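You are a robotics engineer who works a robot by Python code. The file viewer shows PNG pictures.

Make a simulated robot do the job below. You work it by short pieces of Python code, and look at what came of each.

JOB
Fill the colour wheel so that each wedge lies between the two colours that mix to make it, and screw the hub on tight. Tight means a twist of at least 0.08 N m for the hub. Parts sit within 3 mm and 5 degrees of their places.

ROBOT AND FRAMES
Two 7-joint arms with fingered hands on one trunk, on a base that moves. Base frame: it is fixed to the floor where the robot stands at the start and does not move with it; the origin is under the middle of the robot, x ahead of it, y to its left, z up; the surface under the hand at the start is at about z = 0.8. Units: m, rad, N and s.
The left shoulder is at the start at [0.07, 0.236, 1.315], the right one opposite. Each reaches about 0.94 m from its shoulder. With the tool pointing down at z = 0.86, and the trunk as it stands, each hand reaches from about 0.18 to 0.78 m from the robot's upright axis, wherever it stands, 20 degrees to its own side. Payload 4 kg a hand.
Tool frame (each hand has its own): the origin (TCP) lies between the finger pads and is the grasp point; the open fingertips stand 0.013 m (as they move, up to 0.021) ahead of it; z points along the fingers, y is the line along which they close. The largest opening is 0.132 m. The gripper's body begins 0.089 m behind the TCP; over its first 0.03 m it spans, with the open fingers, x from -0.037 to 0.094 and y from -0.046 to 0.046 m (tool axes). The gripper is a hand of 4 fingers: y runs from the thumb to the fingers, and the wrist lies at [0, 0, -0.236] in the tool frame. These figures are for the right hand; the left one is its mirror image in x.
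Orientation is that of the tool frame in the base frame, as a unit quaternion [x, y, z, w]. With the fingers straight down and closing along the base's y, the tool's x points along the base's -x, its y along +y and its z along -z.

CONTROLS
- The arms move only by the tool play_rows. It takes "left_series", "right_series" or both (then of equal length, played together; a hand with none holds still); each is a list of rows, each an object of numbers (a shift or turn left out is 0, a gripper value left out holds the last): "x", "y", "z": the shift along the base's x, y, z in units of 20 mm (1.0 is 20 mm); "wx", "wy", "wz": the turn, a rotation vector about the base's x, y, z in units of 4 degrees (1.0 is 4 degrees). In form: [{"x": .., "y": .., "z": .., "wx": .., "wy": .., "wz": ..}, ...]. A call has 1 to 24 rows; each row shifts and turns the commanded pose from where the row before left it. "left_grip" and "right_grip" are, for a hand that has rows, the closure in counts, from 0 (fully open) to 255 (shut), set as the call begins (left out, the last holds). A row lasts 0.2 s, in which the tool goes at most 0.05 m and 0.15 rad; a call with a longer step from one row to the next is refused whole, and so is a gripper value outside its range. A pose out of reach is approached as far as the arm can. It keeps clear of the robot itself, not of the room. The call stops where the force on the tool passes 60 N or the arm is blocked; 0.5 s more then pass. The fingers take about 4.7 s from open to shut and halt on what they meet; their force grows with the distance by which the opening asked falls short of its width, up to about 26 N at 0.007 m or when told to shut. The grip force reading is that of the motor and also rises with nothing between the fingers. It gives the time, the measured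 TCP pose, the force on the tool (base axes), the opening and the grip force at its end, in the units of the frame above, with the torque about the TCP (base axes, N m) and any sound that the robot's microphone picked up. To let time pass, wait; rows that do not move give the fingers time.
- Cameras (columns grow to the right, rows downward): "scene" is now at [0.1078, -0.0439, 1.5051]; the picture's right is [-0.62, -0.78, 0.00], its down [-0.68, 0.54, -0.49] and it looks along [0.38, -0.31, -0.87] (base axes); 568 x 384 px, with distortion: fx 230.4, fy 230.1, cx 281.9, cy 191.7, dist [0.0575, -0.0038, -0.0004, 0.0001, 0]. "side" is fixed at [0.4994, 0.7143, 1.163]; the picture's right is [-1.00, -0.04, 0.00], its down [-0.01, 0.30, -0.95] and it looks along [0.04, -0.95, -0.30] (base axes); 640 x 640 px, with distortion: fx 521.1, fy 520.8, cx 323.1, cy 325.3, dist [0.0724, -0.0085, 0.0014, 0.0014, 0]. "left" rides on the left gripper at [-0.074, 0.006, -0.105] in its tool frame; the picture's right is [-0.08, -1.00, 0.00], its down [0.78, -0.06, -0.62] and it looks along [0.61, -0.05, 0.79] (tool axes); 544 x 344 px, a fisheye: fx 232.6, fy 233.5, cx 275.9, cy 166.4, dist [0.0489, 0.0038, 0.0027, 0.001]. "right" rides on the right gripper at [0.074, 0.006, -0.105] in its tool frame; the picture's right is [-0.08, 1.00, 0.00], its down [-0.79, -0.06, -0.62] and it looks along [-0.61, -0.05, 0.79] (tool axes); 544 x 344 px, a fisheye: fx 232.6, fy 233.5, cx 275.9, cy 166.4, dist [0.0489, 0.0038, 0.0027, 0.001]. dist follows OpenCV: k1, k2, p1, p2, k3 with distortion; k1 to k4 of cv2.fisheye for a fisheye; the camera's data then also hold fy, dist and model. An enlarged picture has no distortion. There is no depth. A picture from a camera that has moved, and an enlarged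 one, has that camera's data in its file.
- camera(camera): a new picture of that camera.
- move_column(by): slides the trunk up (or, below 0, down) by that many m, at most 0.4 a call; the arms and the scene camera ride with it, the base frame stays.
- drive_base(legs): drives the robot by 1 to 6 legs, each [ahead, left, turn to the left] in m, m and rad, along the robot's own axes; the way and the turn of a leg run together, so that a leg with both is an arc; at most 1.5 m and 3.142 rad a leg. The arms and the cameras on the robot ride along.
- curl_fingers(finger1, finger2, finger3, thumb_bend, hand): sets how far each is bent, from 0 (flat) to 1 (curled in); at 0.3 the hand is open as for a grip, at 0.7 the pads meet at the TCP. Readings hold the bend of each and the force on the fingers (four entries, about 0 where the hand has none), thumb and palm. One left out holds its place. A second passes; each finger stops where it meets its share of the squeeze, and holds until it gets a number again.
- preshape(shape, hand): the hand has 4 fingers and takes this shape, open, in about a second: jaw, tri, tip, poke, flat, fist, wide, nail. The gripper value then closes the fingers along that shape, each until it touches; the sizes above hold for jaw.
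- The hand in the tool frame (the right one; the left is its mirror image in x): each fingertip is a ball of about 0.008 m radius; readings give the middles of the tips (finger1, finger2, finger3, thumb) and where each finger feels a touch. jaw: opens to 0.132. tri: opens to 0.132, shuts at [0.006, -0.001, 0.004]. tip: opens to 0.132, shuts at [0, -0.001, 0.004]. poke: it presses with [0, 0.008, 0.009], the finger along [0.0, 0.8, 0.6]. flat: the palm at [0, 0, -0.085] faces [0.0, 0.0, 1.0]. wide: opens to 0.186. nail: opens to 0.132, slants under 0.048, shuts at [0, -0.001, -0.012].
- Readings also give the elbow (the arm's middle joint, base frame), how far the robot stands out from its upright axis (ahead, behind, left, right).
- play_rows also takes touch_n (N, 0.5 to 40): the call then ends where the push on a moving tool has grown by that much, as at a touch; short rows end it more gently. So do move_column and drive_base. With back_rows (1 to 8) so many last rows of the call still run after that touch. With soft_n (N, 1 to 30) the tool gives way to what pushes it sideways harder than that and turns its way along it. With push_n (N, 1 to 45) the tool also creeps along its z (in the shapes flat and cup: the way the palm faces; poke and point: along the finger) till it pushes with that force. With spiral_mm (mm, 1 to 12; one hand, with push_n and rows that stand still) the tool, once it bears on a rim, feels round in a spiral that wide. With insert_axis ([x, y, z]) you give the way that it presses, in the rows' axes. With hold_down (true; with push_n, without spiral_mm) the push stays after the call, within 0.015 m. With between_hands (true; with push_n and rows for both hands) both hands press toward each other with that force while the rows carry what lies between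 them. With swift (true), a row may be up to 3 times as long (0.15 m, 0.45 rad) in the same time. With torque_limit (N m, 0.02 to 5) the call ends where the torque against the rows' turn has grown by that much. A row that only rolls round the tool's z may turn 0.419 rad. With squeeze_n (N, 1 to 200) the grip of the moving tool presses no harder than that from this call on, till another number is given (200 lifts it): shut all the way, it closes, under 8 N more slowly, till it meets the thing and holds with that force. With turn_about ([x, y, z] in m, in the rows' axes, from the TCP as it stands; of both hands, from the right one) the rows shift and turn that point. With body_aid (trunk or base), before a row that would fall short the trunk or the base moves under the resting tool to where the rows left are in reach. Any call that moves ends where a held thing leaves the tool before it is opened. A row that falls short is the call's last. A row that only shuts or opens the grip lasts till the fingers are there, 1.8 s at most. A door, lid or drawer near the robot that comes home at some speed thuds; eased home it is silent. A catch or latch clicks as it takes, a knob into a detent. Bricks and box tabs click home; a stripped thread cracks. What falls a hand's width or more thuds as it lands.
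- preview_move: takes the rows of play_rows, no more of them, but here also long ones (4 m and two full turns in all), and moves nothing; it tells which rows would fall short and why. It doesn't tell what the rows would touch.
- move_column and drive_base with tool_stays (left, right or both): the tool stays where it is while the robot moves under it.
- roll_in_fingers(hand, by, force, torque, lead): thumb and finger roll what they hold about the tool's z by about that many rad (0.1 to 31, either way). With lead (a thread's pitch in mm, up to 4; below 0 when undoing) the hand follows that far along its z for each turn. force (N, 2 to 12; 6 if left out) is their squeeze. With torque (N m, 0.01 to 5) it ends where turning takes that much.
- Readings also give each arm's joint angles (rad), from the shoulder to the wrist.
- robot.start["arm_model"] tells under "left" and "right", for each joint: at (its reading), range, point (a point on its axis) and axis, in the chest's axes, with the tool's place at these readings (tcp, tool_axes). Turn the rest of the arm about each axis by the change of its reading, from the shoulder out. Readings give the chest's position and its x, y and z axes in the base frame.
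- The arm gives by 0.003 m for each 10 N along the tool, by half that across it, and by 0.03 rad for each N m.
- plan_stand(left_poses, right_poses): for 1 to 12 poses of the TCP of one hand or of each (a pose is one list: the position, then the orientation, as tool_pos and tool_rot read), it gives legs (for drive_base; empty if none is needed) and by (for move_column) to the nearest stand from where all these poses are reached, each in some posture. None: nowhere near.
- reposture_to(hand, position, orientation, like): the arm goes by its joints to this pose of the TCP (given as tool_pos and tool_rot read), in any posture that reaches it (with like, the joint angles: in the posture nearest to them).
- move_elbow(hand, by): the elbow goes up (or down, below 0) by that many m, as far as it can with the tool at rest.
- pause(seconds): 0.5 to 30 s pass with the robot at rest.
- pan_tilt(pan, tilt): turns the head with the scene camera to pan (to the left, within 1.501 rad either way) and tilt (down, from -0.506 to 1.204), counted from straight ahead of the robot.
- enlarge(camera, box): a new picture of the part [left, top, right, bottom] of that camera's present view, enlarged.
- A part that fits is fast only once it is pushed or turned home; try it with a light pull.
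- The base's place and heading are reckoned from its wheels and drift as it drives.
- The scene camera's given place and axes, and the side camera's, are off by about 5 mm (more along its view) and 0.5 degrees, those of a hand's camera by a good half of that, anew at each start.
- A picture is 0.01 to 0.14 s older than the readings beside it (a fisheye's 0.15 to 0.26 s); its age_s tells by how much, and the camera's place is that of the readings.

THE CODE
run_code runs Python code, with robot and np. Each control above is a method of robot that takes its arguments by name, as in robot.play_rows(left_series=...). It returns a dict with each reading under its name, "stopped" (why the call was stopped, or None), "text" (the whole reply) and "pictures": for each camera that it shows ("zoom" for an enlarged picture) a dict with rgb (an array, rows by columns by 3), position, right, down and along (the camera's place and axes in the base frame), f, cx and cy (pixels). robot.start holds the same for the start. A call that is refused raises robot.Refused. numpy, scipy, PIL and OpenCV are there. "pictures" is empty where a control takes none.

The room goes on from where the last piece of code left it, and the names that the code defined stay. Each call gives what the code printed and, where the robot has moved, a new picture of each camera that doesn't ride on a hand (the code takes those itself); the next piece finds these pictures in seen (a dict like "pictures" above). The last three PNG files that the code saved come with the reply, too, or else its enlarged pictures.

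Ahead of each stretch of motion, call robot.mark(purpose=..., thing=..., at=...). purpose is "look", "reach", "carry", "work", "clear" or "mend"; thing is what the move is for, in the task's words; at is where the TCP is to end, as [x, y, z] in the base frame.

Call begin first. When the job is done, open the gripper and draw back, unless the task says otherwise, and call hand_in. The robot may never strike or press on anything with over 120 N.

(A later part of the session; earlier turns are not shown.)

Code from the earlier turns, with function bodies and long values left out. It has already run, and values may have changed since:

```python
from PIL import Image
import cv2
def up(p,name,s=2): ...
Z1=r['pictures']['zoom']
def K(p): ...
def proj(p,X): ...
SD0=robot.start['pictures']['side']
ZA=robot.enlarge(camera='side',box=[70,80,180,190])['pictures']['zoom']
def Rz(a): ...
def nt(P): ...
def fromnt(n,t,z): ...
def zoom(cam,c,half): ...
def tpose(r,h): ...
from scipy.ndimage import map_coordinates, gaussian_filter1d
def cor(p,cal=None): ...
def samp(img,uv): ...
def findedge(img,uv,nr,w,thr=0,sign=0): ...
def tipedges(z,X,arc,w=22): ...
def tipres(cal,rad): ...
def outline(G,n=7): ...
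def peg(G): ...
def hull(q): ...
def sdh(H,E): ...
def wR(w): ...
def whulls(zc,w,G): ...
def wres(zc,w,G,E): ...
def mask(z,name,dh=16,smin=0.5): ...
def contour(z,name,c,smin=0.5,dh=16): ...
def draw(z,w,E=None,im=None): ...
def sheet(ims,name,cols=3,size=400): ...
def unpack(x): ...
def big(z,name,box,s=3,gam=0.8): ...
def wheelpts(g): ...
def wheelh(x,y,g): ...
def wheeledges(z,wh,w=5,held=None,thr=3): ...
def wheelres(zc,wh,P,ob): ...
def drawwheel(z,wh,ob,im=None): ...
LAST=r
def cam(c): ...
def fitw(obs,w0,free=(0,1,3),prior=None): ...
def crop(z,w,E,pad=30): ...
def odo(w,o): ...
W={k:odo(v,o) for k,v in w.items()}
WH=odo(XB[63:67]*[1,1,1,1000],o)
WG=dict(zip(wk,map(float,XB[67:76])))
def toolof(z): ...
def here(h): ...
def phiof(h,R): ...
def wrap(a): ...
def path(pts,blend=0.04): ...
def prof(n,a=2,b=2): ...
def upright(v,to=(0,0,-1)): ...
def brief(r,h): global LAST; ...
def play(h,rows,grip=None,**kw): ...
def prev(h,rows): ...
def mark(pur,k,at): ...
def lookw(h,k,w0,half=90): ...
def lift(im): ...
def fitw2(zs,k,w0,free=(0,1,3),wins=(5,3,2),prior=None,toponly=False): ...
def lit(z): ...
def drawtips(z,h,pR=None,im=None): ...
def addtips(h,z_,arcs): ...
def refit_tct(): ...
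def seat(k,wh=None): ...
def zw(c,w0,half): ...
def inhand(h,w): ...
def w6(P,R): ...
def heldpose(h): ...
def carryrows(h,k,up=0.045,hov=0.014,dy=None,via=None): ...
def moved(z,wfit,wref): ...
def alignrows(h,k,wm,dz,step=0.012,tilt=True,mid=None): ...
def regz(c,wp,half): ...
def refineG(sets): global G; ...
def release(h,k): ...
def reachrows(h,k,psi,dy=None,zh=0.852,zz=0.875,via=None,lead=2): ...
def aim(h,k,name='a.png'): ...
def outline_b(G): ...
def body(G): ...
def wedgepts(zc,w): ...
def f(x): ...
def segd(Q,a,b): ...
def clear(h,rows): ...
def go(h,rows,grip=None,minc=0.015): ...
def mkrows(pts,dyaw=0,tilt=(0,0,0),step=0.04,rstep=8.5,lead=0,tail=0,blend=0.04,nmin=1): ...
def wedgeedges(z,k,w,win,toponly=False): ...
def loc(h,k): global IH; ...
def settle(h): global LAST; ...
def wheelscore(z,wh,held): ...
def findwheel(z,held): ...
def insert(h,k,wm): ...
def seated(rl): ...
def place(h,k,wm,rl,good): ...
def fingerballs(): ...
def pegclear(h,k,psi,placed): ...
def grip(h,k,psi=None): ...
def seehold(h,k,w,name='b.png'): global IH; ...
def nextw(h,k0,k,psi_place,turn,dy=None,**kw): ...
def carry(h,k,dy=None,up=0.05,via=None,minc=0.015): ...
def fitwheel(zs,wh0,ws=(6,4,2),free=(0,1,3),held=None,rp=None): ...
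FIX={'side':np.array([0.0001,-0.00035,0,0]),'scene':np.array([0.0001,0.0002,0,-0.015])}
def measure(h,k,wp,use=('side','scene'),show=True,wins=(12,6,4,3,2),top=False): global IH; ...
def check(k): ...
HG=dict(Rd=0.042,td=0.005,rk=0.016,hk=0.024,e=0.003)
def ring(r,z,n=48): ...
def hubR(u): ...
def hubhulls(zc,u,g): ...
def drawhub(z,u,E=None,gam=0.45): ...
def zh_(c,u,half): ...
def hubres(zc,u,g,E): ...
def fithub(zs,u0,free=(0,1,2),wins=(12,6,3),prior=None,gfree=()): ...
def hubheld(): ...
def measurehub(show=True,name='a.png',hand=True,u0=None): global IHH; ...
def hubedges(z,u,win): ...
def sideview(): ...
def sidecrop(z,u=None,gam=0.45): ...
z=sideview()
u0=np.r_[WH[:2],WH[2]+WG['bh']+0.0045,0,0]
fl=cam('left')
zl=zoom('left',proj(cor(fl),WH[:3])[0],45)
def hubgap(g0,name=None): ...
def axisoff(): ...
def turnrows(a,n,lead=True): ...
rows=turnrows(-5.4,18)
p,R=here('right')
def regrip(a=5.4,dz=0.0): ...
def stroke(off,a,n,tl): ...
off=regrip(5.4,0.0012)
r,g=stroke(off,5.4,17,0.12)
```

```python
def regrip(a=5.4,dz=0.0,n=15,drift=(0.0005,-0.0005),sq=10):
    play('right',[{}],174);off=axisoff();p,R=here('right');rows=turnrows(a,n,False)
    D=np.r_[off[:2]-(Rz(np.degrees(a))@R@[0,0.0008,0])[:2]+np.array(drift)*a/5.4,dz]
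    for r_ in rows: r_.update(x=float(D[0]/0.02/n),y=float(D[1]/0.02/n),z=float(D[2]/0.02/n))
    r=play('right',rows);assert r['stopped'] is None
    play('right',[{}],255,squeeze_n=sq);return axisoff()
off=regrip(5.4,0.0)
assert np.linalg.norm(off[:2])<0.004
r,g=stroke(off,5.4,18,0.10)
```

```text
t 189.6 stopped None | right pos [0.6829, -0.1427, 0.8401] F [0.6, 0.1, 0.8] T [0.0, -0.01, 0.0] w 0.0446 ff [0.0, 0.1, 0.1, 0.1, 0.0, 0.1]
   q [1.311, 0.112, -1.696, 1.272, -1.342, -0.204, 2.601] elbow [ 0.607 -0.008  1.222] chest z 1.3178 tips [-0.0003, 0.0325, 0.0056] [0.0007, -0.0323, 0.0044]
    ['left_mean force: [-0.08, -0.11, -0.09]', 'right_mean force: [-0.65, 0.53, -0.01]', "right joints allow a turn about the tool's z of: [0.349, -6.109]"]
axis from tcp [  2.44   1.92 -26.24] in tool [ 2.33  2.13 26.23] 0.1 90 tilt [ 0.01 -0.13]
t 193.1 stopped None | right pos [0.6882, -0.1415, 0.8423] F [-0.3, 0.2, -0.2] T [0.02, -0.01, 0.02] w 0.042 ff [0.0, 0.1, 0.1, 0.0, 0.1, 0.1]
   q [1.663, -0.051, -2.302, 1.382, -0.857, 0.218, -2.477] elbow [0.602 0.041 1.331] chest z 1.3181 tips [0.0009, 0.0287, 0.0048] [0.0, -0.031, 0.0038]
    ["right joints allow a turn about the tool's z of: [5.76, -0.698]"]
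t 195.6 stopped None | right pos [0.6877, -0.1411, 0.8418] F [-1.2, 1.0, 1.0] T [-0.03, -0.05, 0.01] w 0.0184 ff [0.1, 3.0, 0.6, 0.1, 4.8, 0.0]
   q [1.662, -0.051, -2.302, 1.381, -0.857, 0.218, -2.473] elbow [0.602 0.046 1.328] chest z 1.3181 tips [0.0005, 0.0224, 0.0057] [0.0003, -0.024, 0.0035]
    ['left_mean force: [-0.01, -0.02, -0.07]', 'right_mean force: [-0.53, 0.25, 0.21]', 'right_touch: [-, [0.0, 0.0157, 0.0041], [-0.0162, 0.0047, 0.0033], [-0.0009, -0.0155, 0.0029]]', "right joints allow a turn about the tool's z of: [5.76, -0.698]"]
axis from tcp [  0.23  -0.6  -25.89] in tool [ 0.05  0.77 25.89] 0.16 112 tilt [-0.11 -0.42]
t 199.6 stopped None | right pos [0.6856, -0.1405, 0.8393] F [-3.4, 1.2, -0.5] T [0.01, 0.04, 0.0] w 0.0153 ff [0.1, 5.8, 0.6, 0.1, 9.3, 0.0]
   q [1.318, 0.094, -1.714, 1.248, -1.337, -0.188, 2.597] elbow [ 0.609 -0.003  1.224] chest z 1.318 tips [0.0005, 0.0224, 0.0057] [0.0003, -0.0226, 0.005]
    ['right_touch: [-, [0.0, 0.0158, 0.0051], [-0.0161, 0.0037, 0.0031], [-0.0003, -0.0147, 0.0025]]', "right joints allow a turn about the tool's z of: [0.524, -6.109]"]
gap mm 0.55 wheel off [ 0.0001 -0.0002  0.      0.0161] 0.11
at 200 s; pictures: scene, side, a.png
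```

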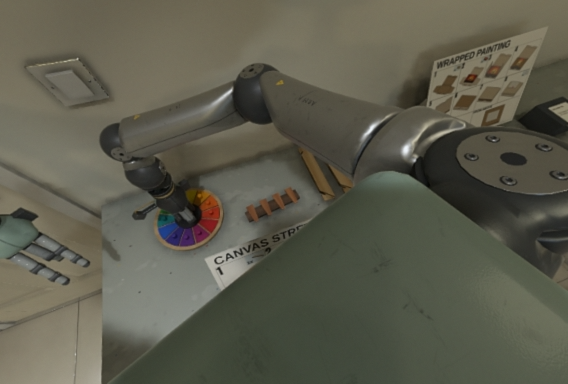

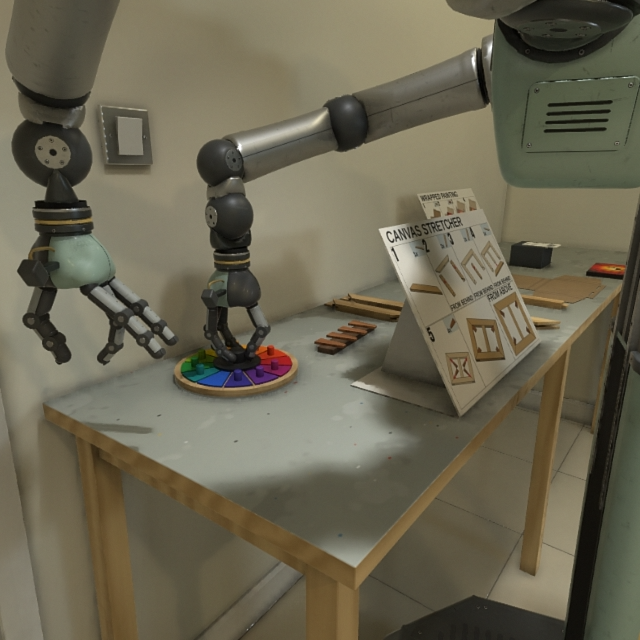

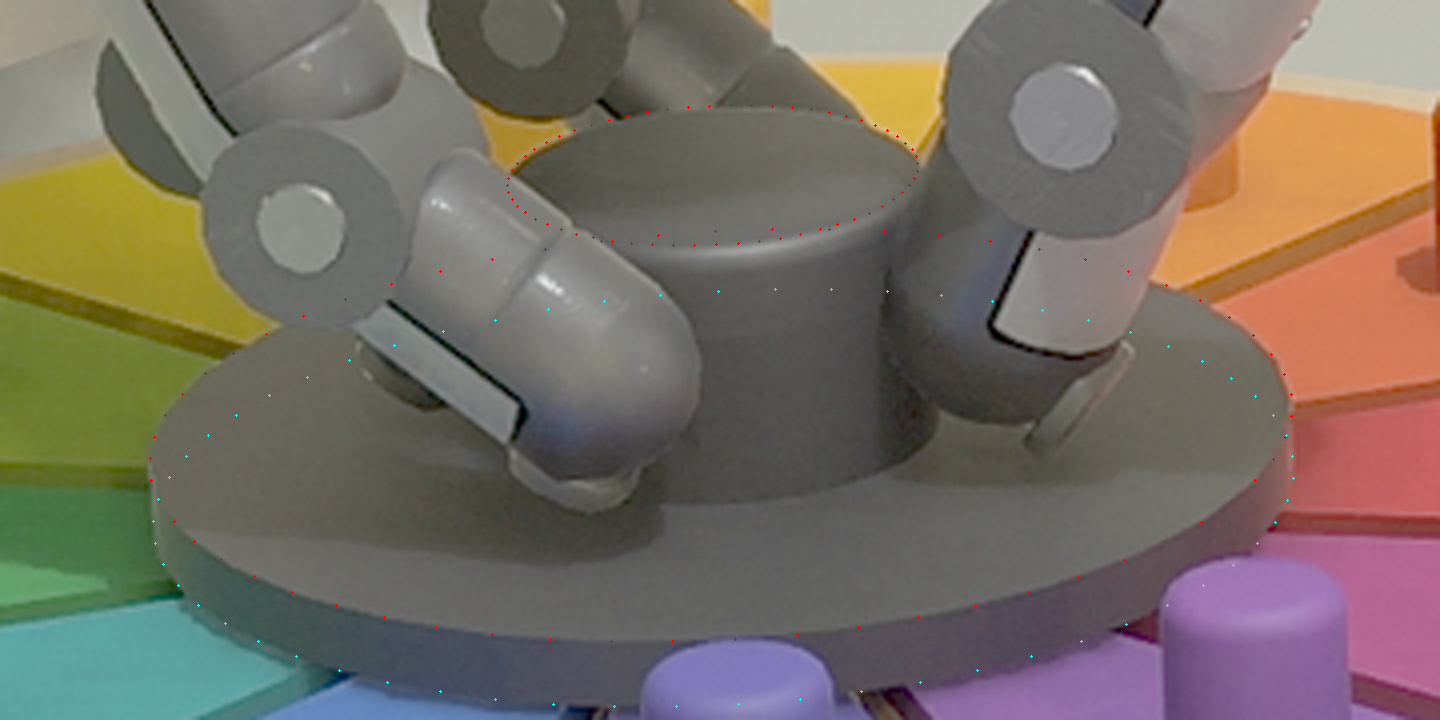

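```python
off=regrip(4.2,0.0,12)
assert np.linalg.norm(off[:2])<0.004
def rowsfor(ds): return [dict(wz=float(-np.degrees(x)/4),z=float(-x/(2*np.pi)*0.00125/0.02)) for x in ds]
q0=LAST['right_joint angles'][6];a0=phiof('right',here('right')[1])
r=play('right',rowsfor([0.15]+[0.3]*6+[0.2,0.12,0.08]+[0.06]*14),torque_limit=0.13,turn_about=[float(off[0]),float(off[1]),0.])
print('turned',np.radians((a0-phiof('right',here('right')[1]))%360));g=hubgap(0,'a.png')
```

```text
t 201.7 stopped None | right pos [0.6861, -0.1405, 0.8394] F [0.3, 0.2, -0.3] T [-0.03, 0.0, 0.01] w 0.044 ff [0.0, 0.1, 0.0, 0.0, 0.0, 0.1]
   q [1.318, 0.093, -1.712, 1.246, -1.339, -0.188, 2.597] elbow [ 0.609 -0.003  1.224] chest z 1.317 tips [-0.0008, 0.031, 0.0054] [0.0, -0.0324, 0.0037]
    ['left_mean force: [-0.01, -0.14, 0.21]', 'right_mean force: [-0.68, -0.19, -0.02]', "right joints allow a turn about the tool's z of: [0.349, -6.109]"]
axis from tcp [  0.1    0.03 -24.99] in tool [ 0.21  0.29 24.99] 0.13 88 tilt [ 0.29 -0.5 ]
t 204.7 stopped None | right pos [0.6874, -0.1417, 0.8395] F [0.2, 0.0, 0.3] T [0.0, 0.0, 0.03] w 0.0425 ff [0.0, 0.0, 0.0, 0.0, 0.0, 0.1]
   q [1.641, -0.038, -2.272, 1.368, -0.885, 0.199, -1.302] elbow [0.604 0.04  1.324] chest z 1.3184 tips [0.0002, 0.0288, 0.005] [-0.0008, -0.0308, 0.0036]
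    ["right joints allow a turn about the tool's z of: [4.712, -1.92]"]
t 207.2 stopped None | right pos [0.6885, -0.1409, 0.8379] F [0.0, 1.5, -0.3] T [0.02, 0.0, 0.01] w 0.0183 ff [0.0, 2.6, 1.7, 0.1, 5.0, 0.1]
   q [1.637, -0.04, -2.274, 1.365, -0.885, 0.199, -1.3] elbow [0.604 0.039 1.32 ] chest z 1.3184 tips [-0.0004, 0.0232, 0.0055] [0.0004, -0.0222, 0.0032]
    ['left_mean force: [-0.22, -0.09, 0.06]', 'right_mean force: [-0.26, 0.03, 0.01]', 'right_touch: [-, [0.0001, 0.0166, 0.0045], [-0.0175, 0.0071, 0.0047], [-0.0003, -0.0141, 0.0016]]', "right joints allow a turn about the tool's z of: [4.712, -1.92]"]
axis from tcp [ -1.82  -0.95 -23.81] in tool [-0.69  1.88 23.81] 0.12 72 tilt [-0.15 -0.24]
t 212.1 stopped stopped in row 17 (right hand): the torque grew by the amount asked; the commanded pose is now the measured one | right pos [0.685, -0.1445, 0.8378] F [-3.2, 0.5, 1.5] T [0.0, 0.02, 0.11] w 0.0151 ff [0.1, 6.9, 1.2, 0.0, 8.3, 0.1]
   q [1.356, 0.099, -1.784, 1.272, -1.286, -0.138, 1.098] elbow [ 0.61  -0.001  1.236] chest z 1.3168 tips [-0.0006, 0.0237, 0.005] [0.0, -0.0201, 0.0031]
    ['right_touch: [-, [-0.0015, 0.0187, 0.005], [-0.0163, 0.0046, 0.0042], [0.0002, -0.0131, 0.0032]]', "right joints allow a turn about the tool's z of: [1.92, -4.538]", 'stopped in row 17 (right hand): the torque grew by the amount asked; the commanded pose is now the measured one']
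turned 2.6728181739981562
gap mm 0.05 wheel off [ 0.0002 -0.0002  0.      0.0134] 0.11
at 212 s; pictures: scene, side, a.png
```

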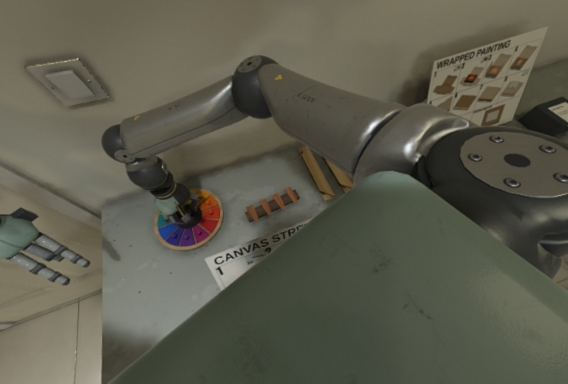

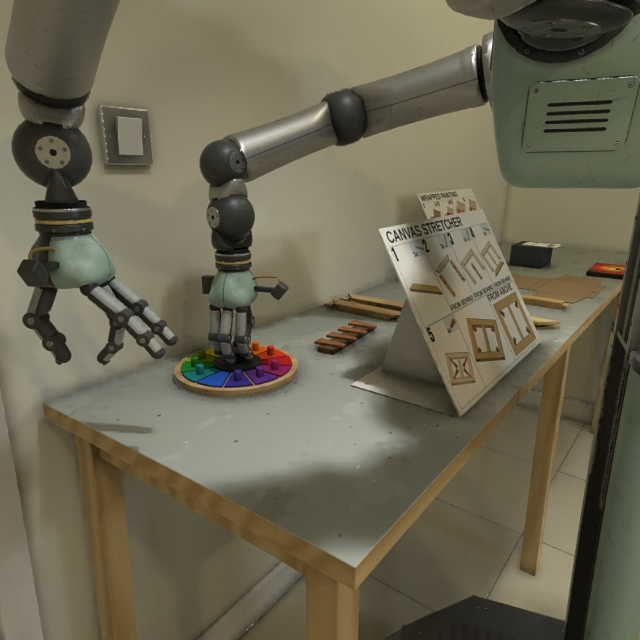

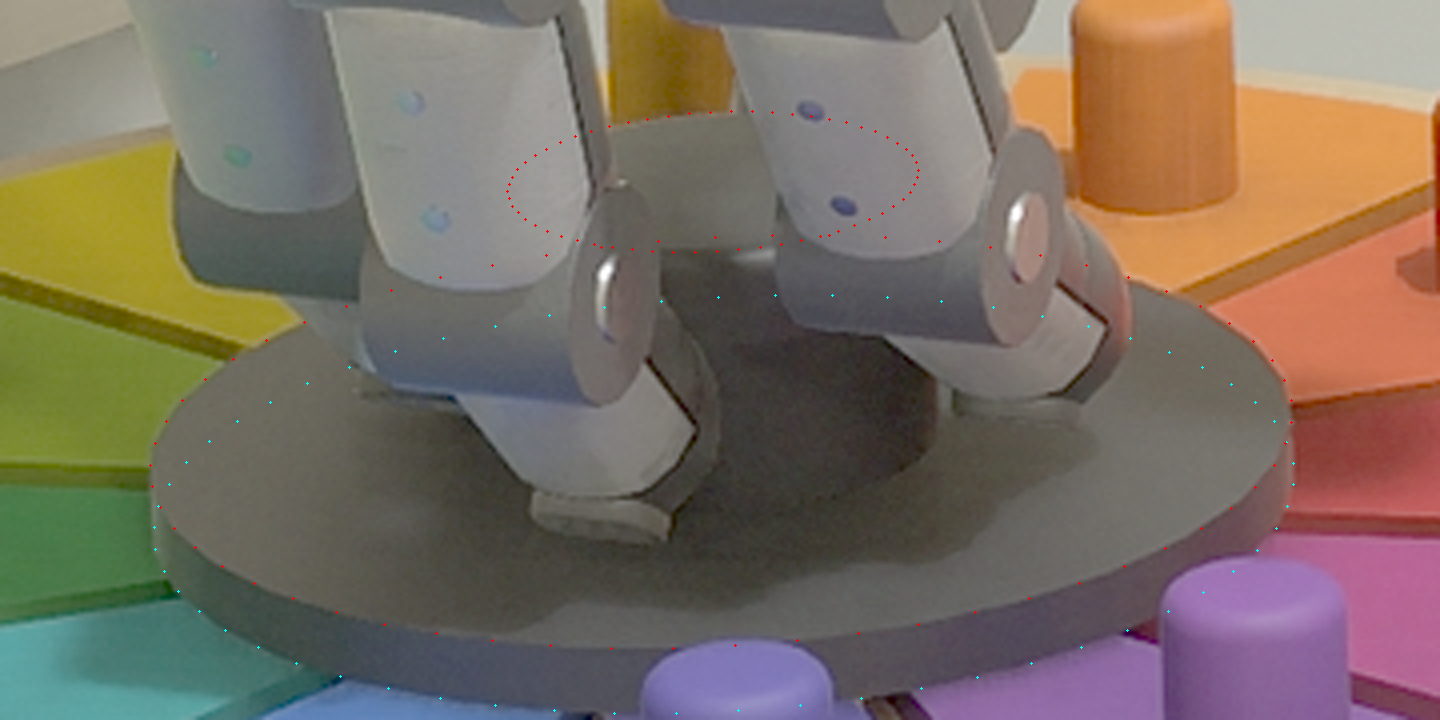

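```python
Ts=[LAST['right_ft_torque']]
for i in range(3):
    settle('right');Ts.append(LAST['right_ft_torque'])
print(np.array(Ts),np.mean(Ts,0),LAST['right_mean force']);print([k for k in LAST if 'mean' in k]);off=axisoff()
```

```text
[[0.   0.02 0.11]
 [0.06 0.01 0.12]
 [0.05 0.03 0.1 ]
 [0.06 0.   0.12]] [0.0425 0.015  0.1125] [-2.7, 0.2, 0.22]
['left_mean force', 'right_mean force']
axis from tcp [  0.82   3.06 -23.3 ] in tool [-0.2   3.26 23.28] 0.15 111 tilt [ 0.21 -0.17]
at 214 s; pictures: scene, side, 974_zoom.png
```

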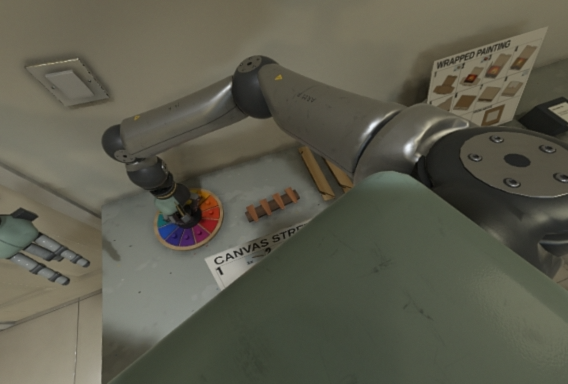

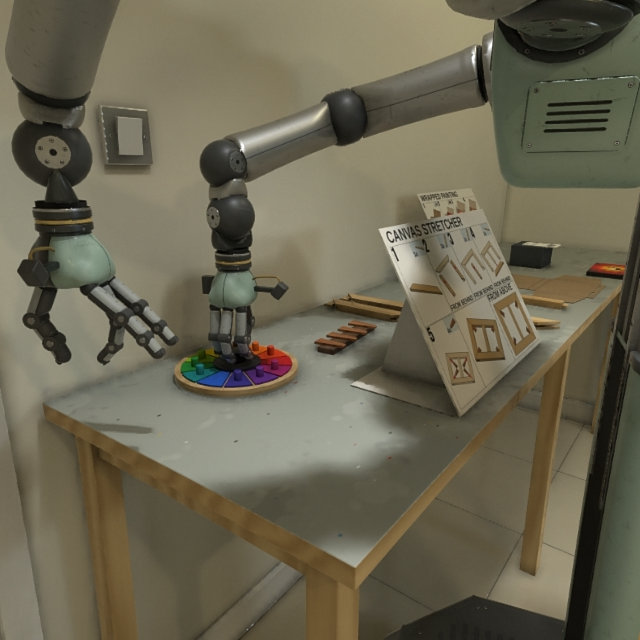

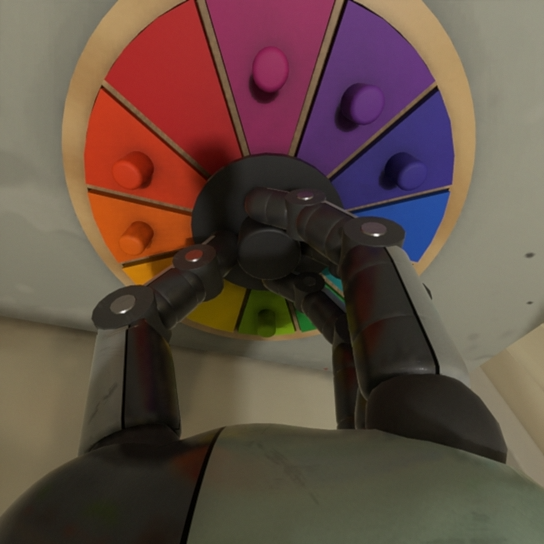

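```python
a0=phiof('right',here('right')[1])
r=play('right',rowsfor([0.025]*5),torque_limit=0.06,turn_about=[float(off[0]),float(off[1]),0.])
Ts=[LAST['right_ft_torque']];settle('right');Ts.append(LAST['right_ft_torque']);print(Ts,LAST['right_mean force'])
print('turned',np.radians(wrap(a0-phiof('right',here('right')[1]))));g=hubgap(0,'a.png')
```

```text
t 215.7 stopped None | right pos [0.6828, -0.1438, 0.8381] F [-0.1, 0.7, -0.9] T [0.06, 0.04, 0.21] w 0.0157 ff [0.0, 8.1, 1.5, 0.0, 7.3, 0.0]
   q [1.342, 0.101, -1.759, 1.271, -1.304, -0.161, 1.216] elbow [ 0.611 -0.004  1.234] chest z 1.3168 tips [-0.0006, 0.0237, 0.005] [0.0, -0.0201, 0.0031]
    ['right_touch: [-, [-0.0016, 0.0185, 0.0071], [-0.0154, 0.0052, 0.0036], [0.0002, -0.0134, 0.0026]]', "right joints allow a turn about the tool's z of: [1.92, -4.712]"]
[[0.06, 0.04, 0.21], [0.05, 0.0, 0.14]] [-1.49, 0.65, -0.15]
turned 0.12479232520994259
gap mm 0.05 wheel off [ 0.0002 -0.0002  0.      0.0041] 0.1
at 216 s; pictures: scene, side, a.png
```

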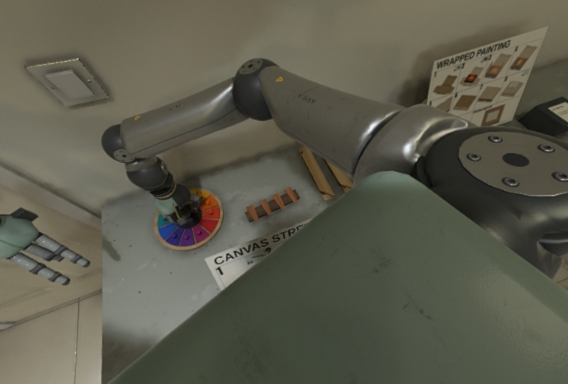

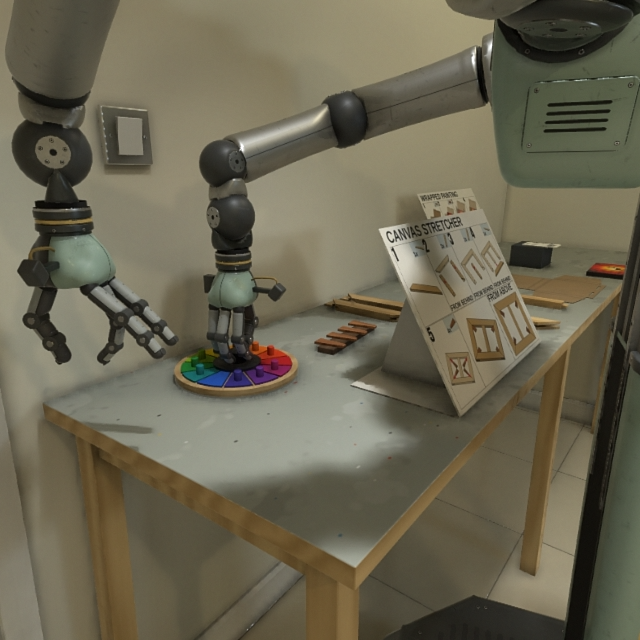

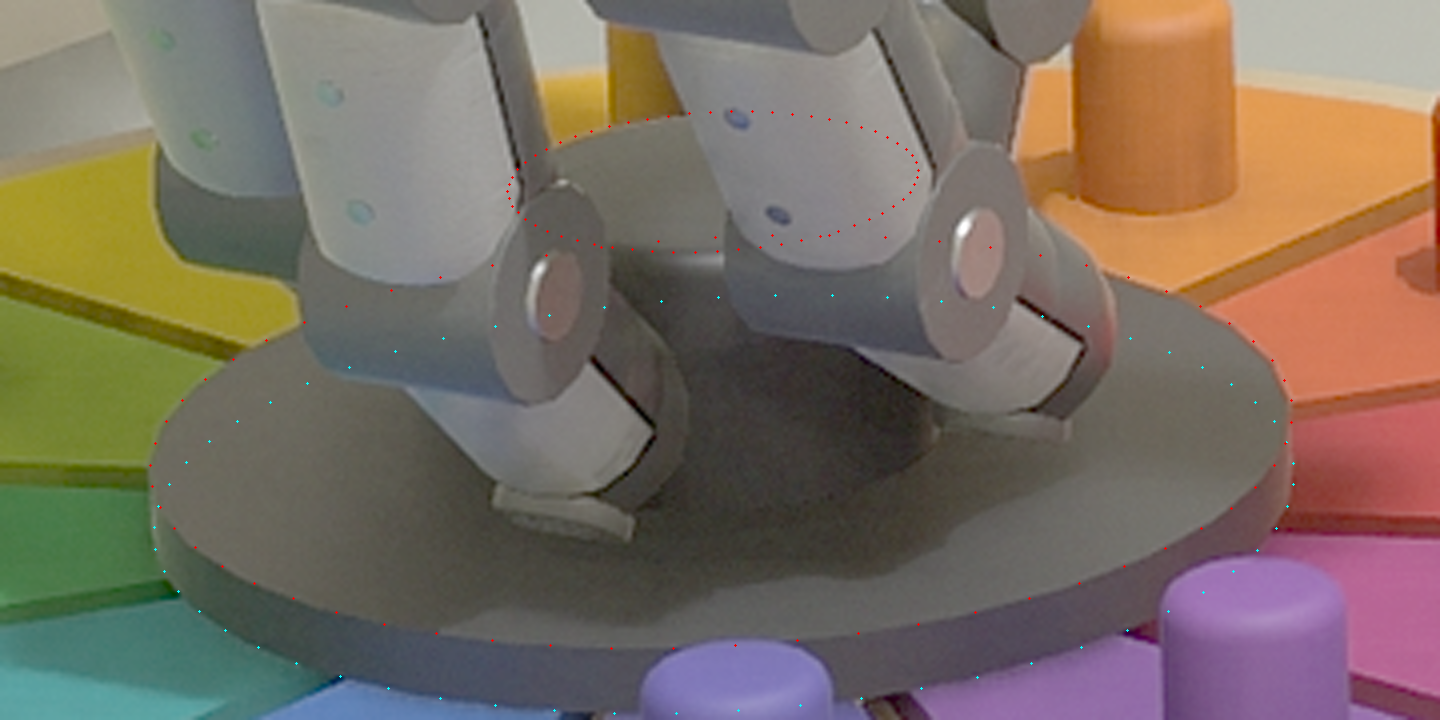

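```python
tg=fromnt(0.63,0.03,0.97);mark('clear','hub',tg)
play('right',[{}],174);p,R=here('right')
go('right',mkrows([p,np.r_[p[:2],0.91],tg],blend=0.03),90)
g=hubgap(0)
for k in W: ims=check(k)
sheet(ims,'a.png',2,700)
now=cam('side')['rgb'];old=SD0['rgb']
Image.fromarray(np.hstack([old,now])).save('b.png')
za_=robot.enlarge(camera='side',box=[70,80,180,190])['pictures']['zoom'];zb_=robot.enlarge(camera='side',box=[495,265,600,370])['pictures']['zoom']
sheet([ZA['rgb'],za_['rgb'],Z1['rgb'],zb_['rgb']],'c.png',4,400)
```

```text
t 217.8 stopped None | right pos [0.6851, -0.1437, 0.8385] F [1.6, 0.6, 0.4] T [0.01, -0.02, 0.0] w 0.0451 ff [0.0, 0.2, 0.1, 0.0, 0.1, 0.1]
   q [1.342, 0.099, -1.759, 1.267, -1.306, -0.161, 1.222] elbow [ 0.61  -0.005  1.233] chest z 1.3168 tips [-0.001, 0.0363, 0.0041] [-0.0005, -0.0308, 0.004]
    ['left_mean force: [-0.04, 0.02, 0.01]', 'right_mean force: [-0.77, 0.15, 0.04]', "right joints allow a turn about the tool's z of: [1.92, -4.712]"]
clearance wall, sign, other hand [0.102  0.1074 0.1232]
10 every row is in reach
t 221.0 stopped None | right pos [0.5356, -0.3278, 0.9705] F [0.8, 0.8, 0.0] T [-0.01, 0.0, 0.01] w 0.0865 ff [0.0, 0.1, 0.1, 0.0, 0.1, 0.0]
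   q [1.84, 0.787, -2.026, 2.135, -1.248, 0.021, 1.358] elbow [ 0.596 -0.239  1.376] chest z 1.3191 tips [-0.0008, 0.0517, 0.006] [0.0004, -0.0523, 0.0043]
    ["right joints allow a turn about the tool's z of: [1.571, -4.363]"]
gap mm 0.05 wheel off [ 0.0002 -0.0001  0.      0.0062] 0.1
indigo seated rel [ 0.33 -0.45  0.22  0.06 -0.28 -0.14] 0.27 [72, 65]
teal seated rel [-0.9  -0.13 -0.05 -0.16 -0.07  0.22] 0.1 [63, 52]
green seated rel [-0.34 -0.43 -0.13 -0.07 -0.13  0.15] 0.17 [54, 65]
redorange seated rel [ 0.44  1.71 -0.62  1.3   0.51  0.39] 0.32 [53, 66]
magenta seated rel [ 0.43 -0.17  0.21  0.17  0.25 -0.11] 0.2 [57, 70]
yelloworange seated rel [-0.42  1.04  0.51  0.34  0.76  0.55] 0.21 [32, 66]
yellowgreen seated rel [-0.86 -0.54  0.14 -0.23 -0.15  0.17] 0.2 [48, 66]
orange seated rel [0.03 1.39 0.33 1.44 2.42 0.87] 0.38 [50, 65]
violet seated rel [-0.05 -0.6   0.18 -0.02  0.18 -0.27] 0.23 [69, 69]
at 221 s; pictures: scene, side, a.png, b.png, c.png
```

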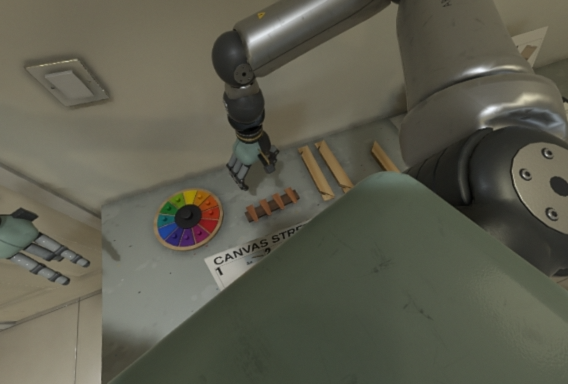

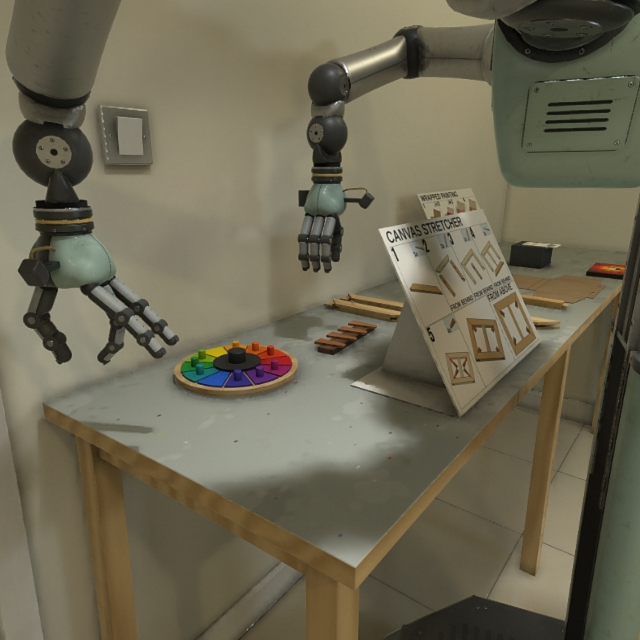

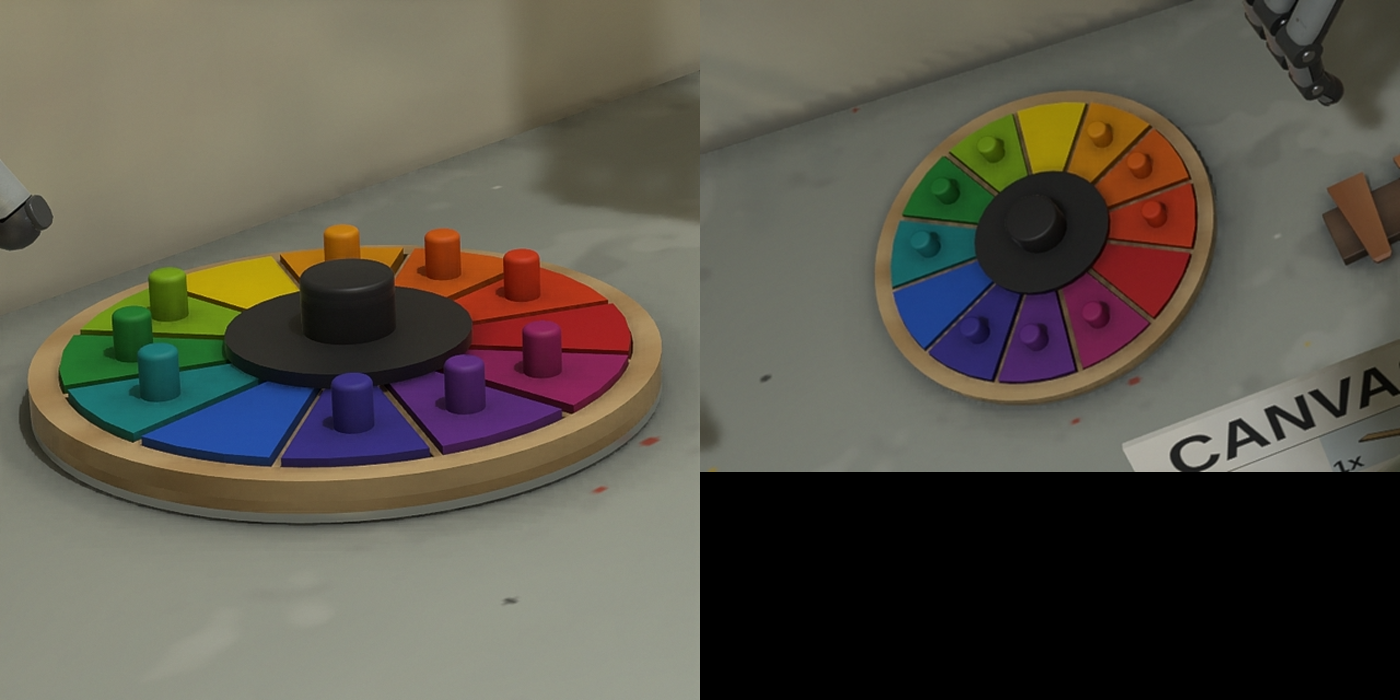

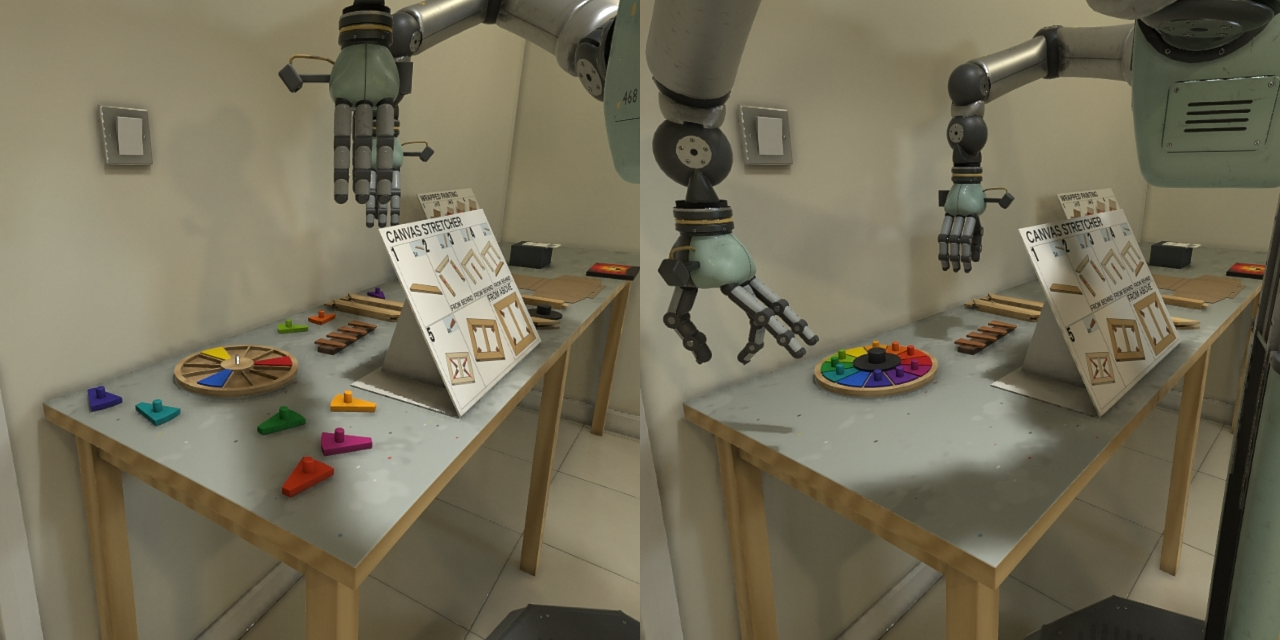

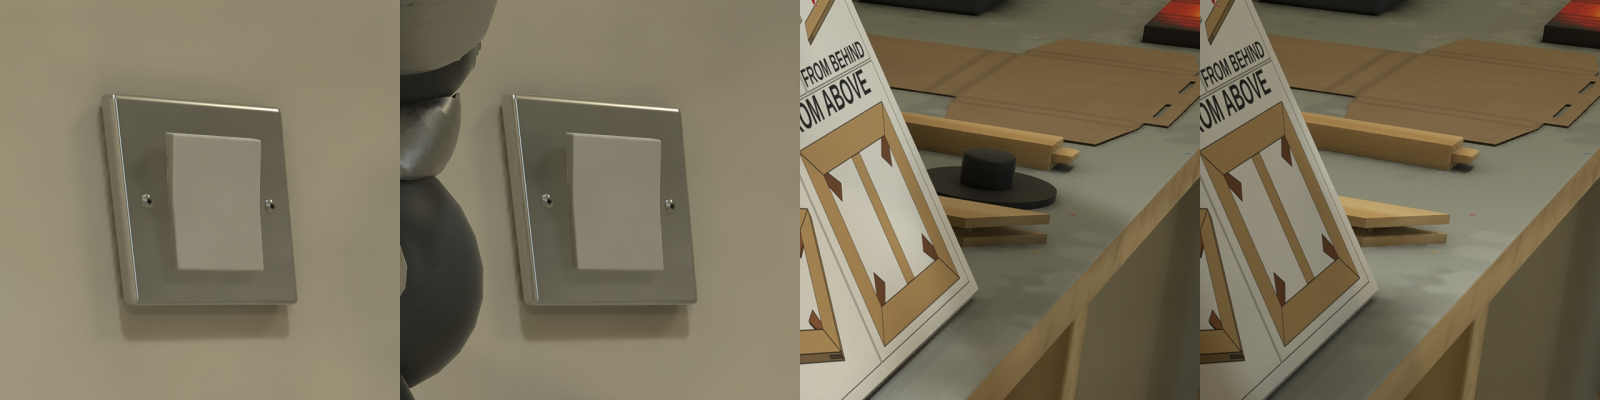

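Request:
hand_in()

```text
Handed in.
```

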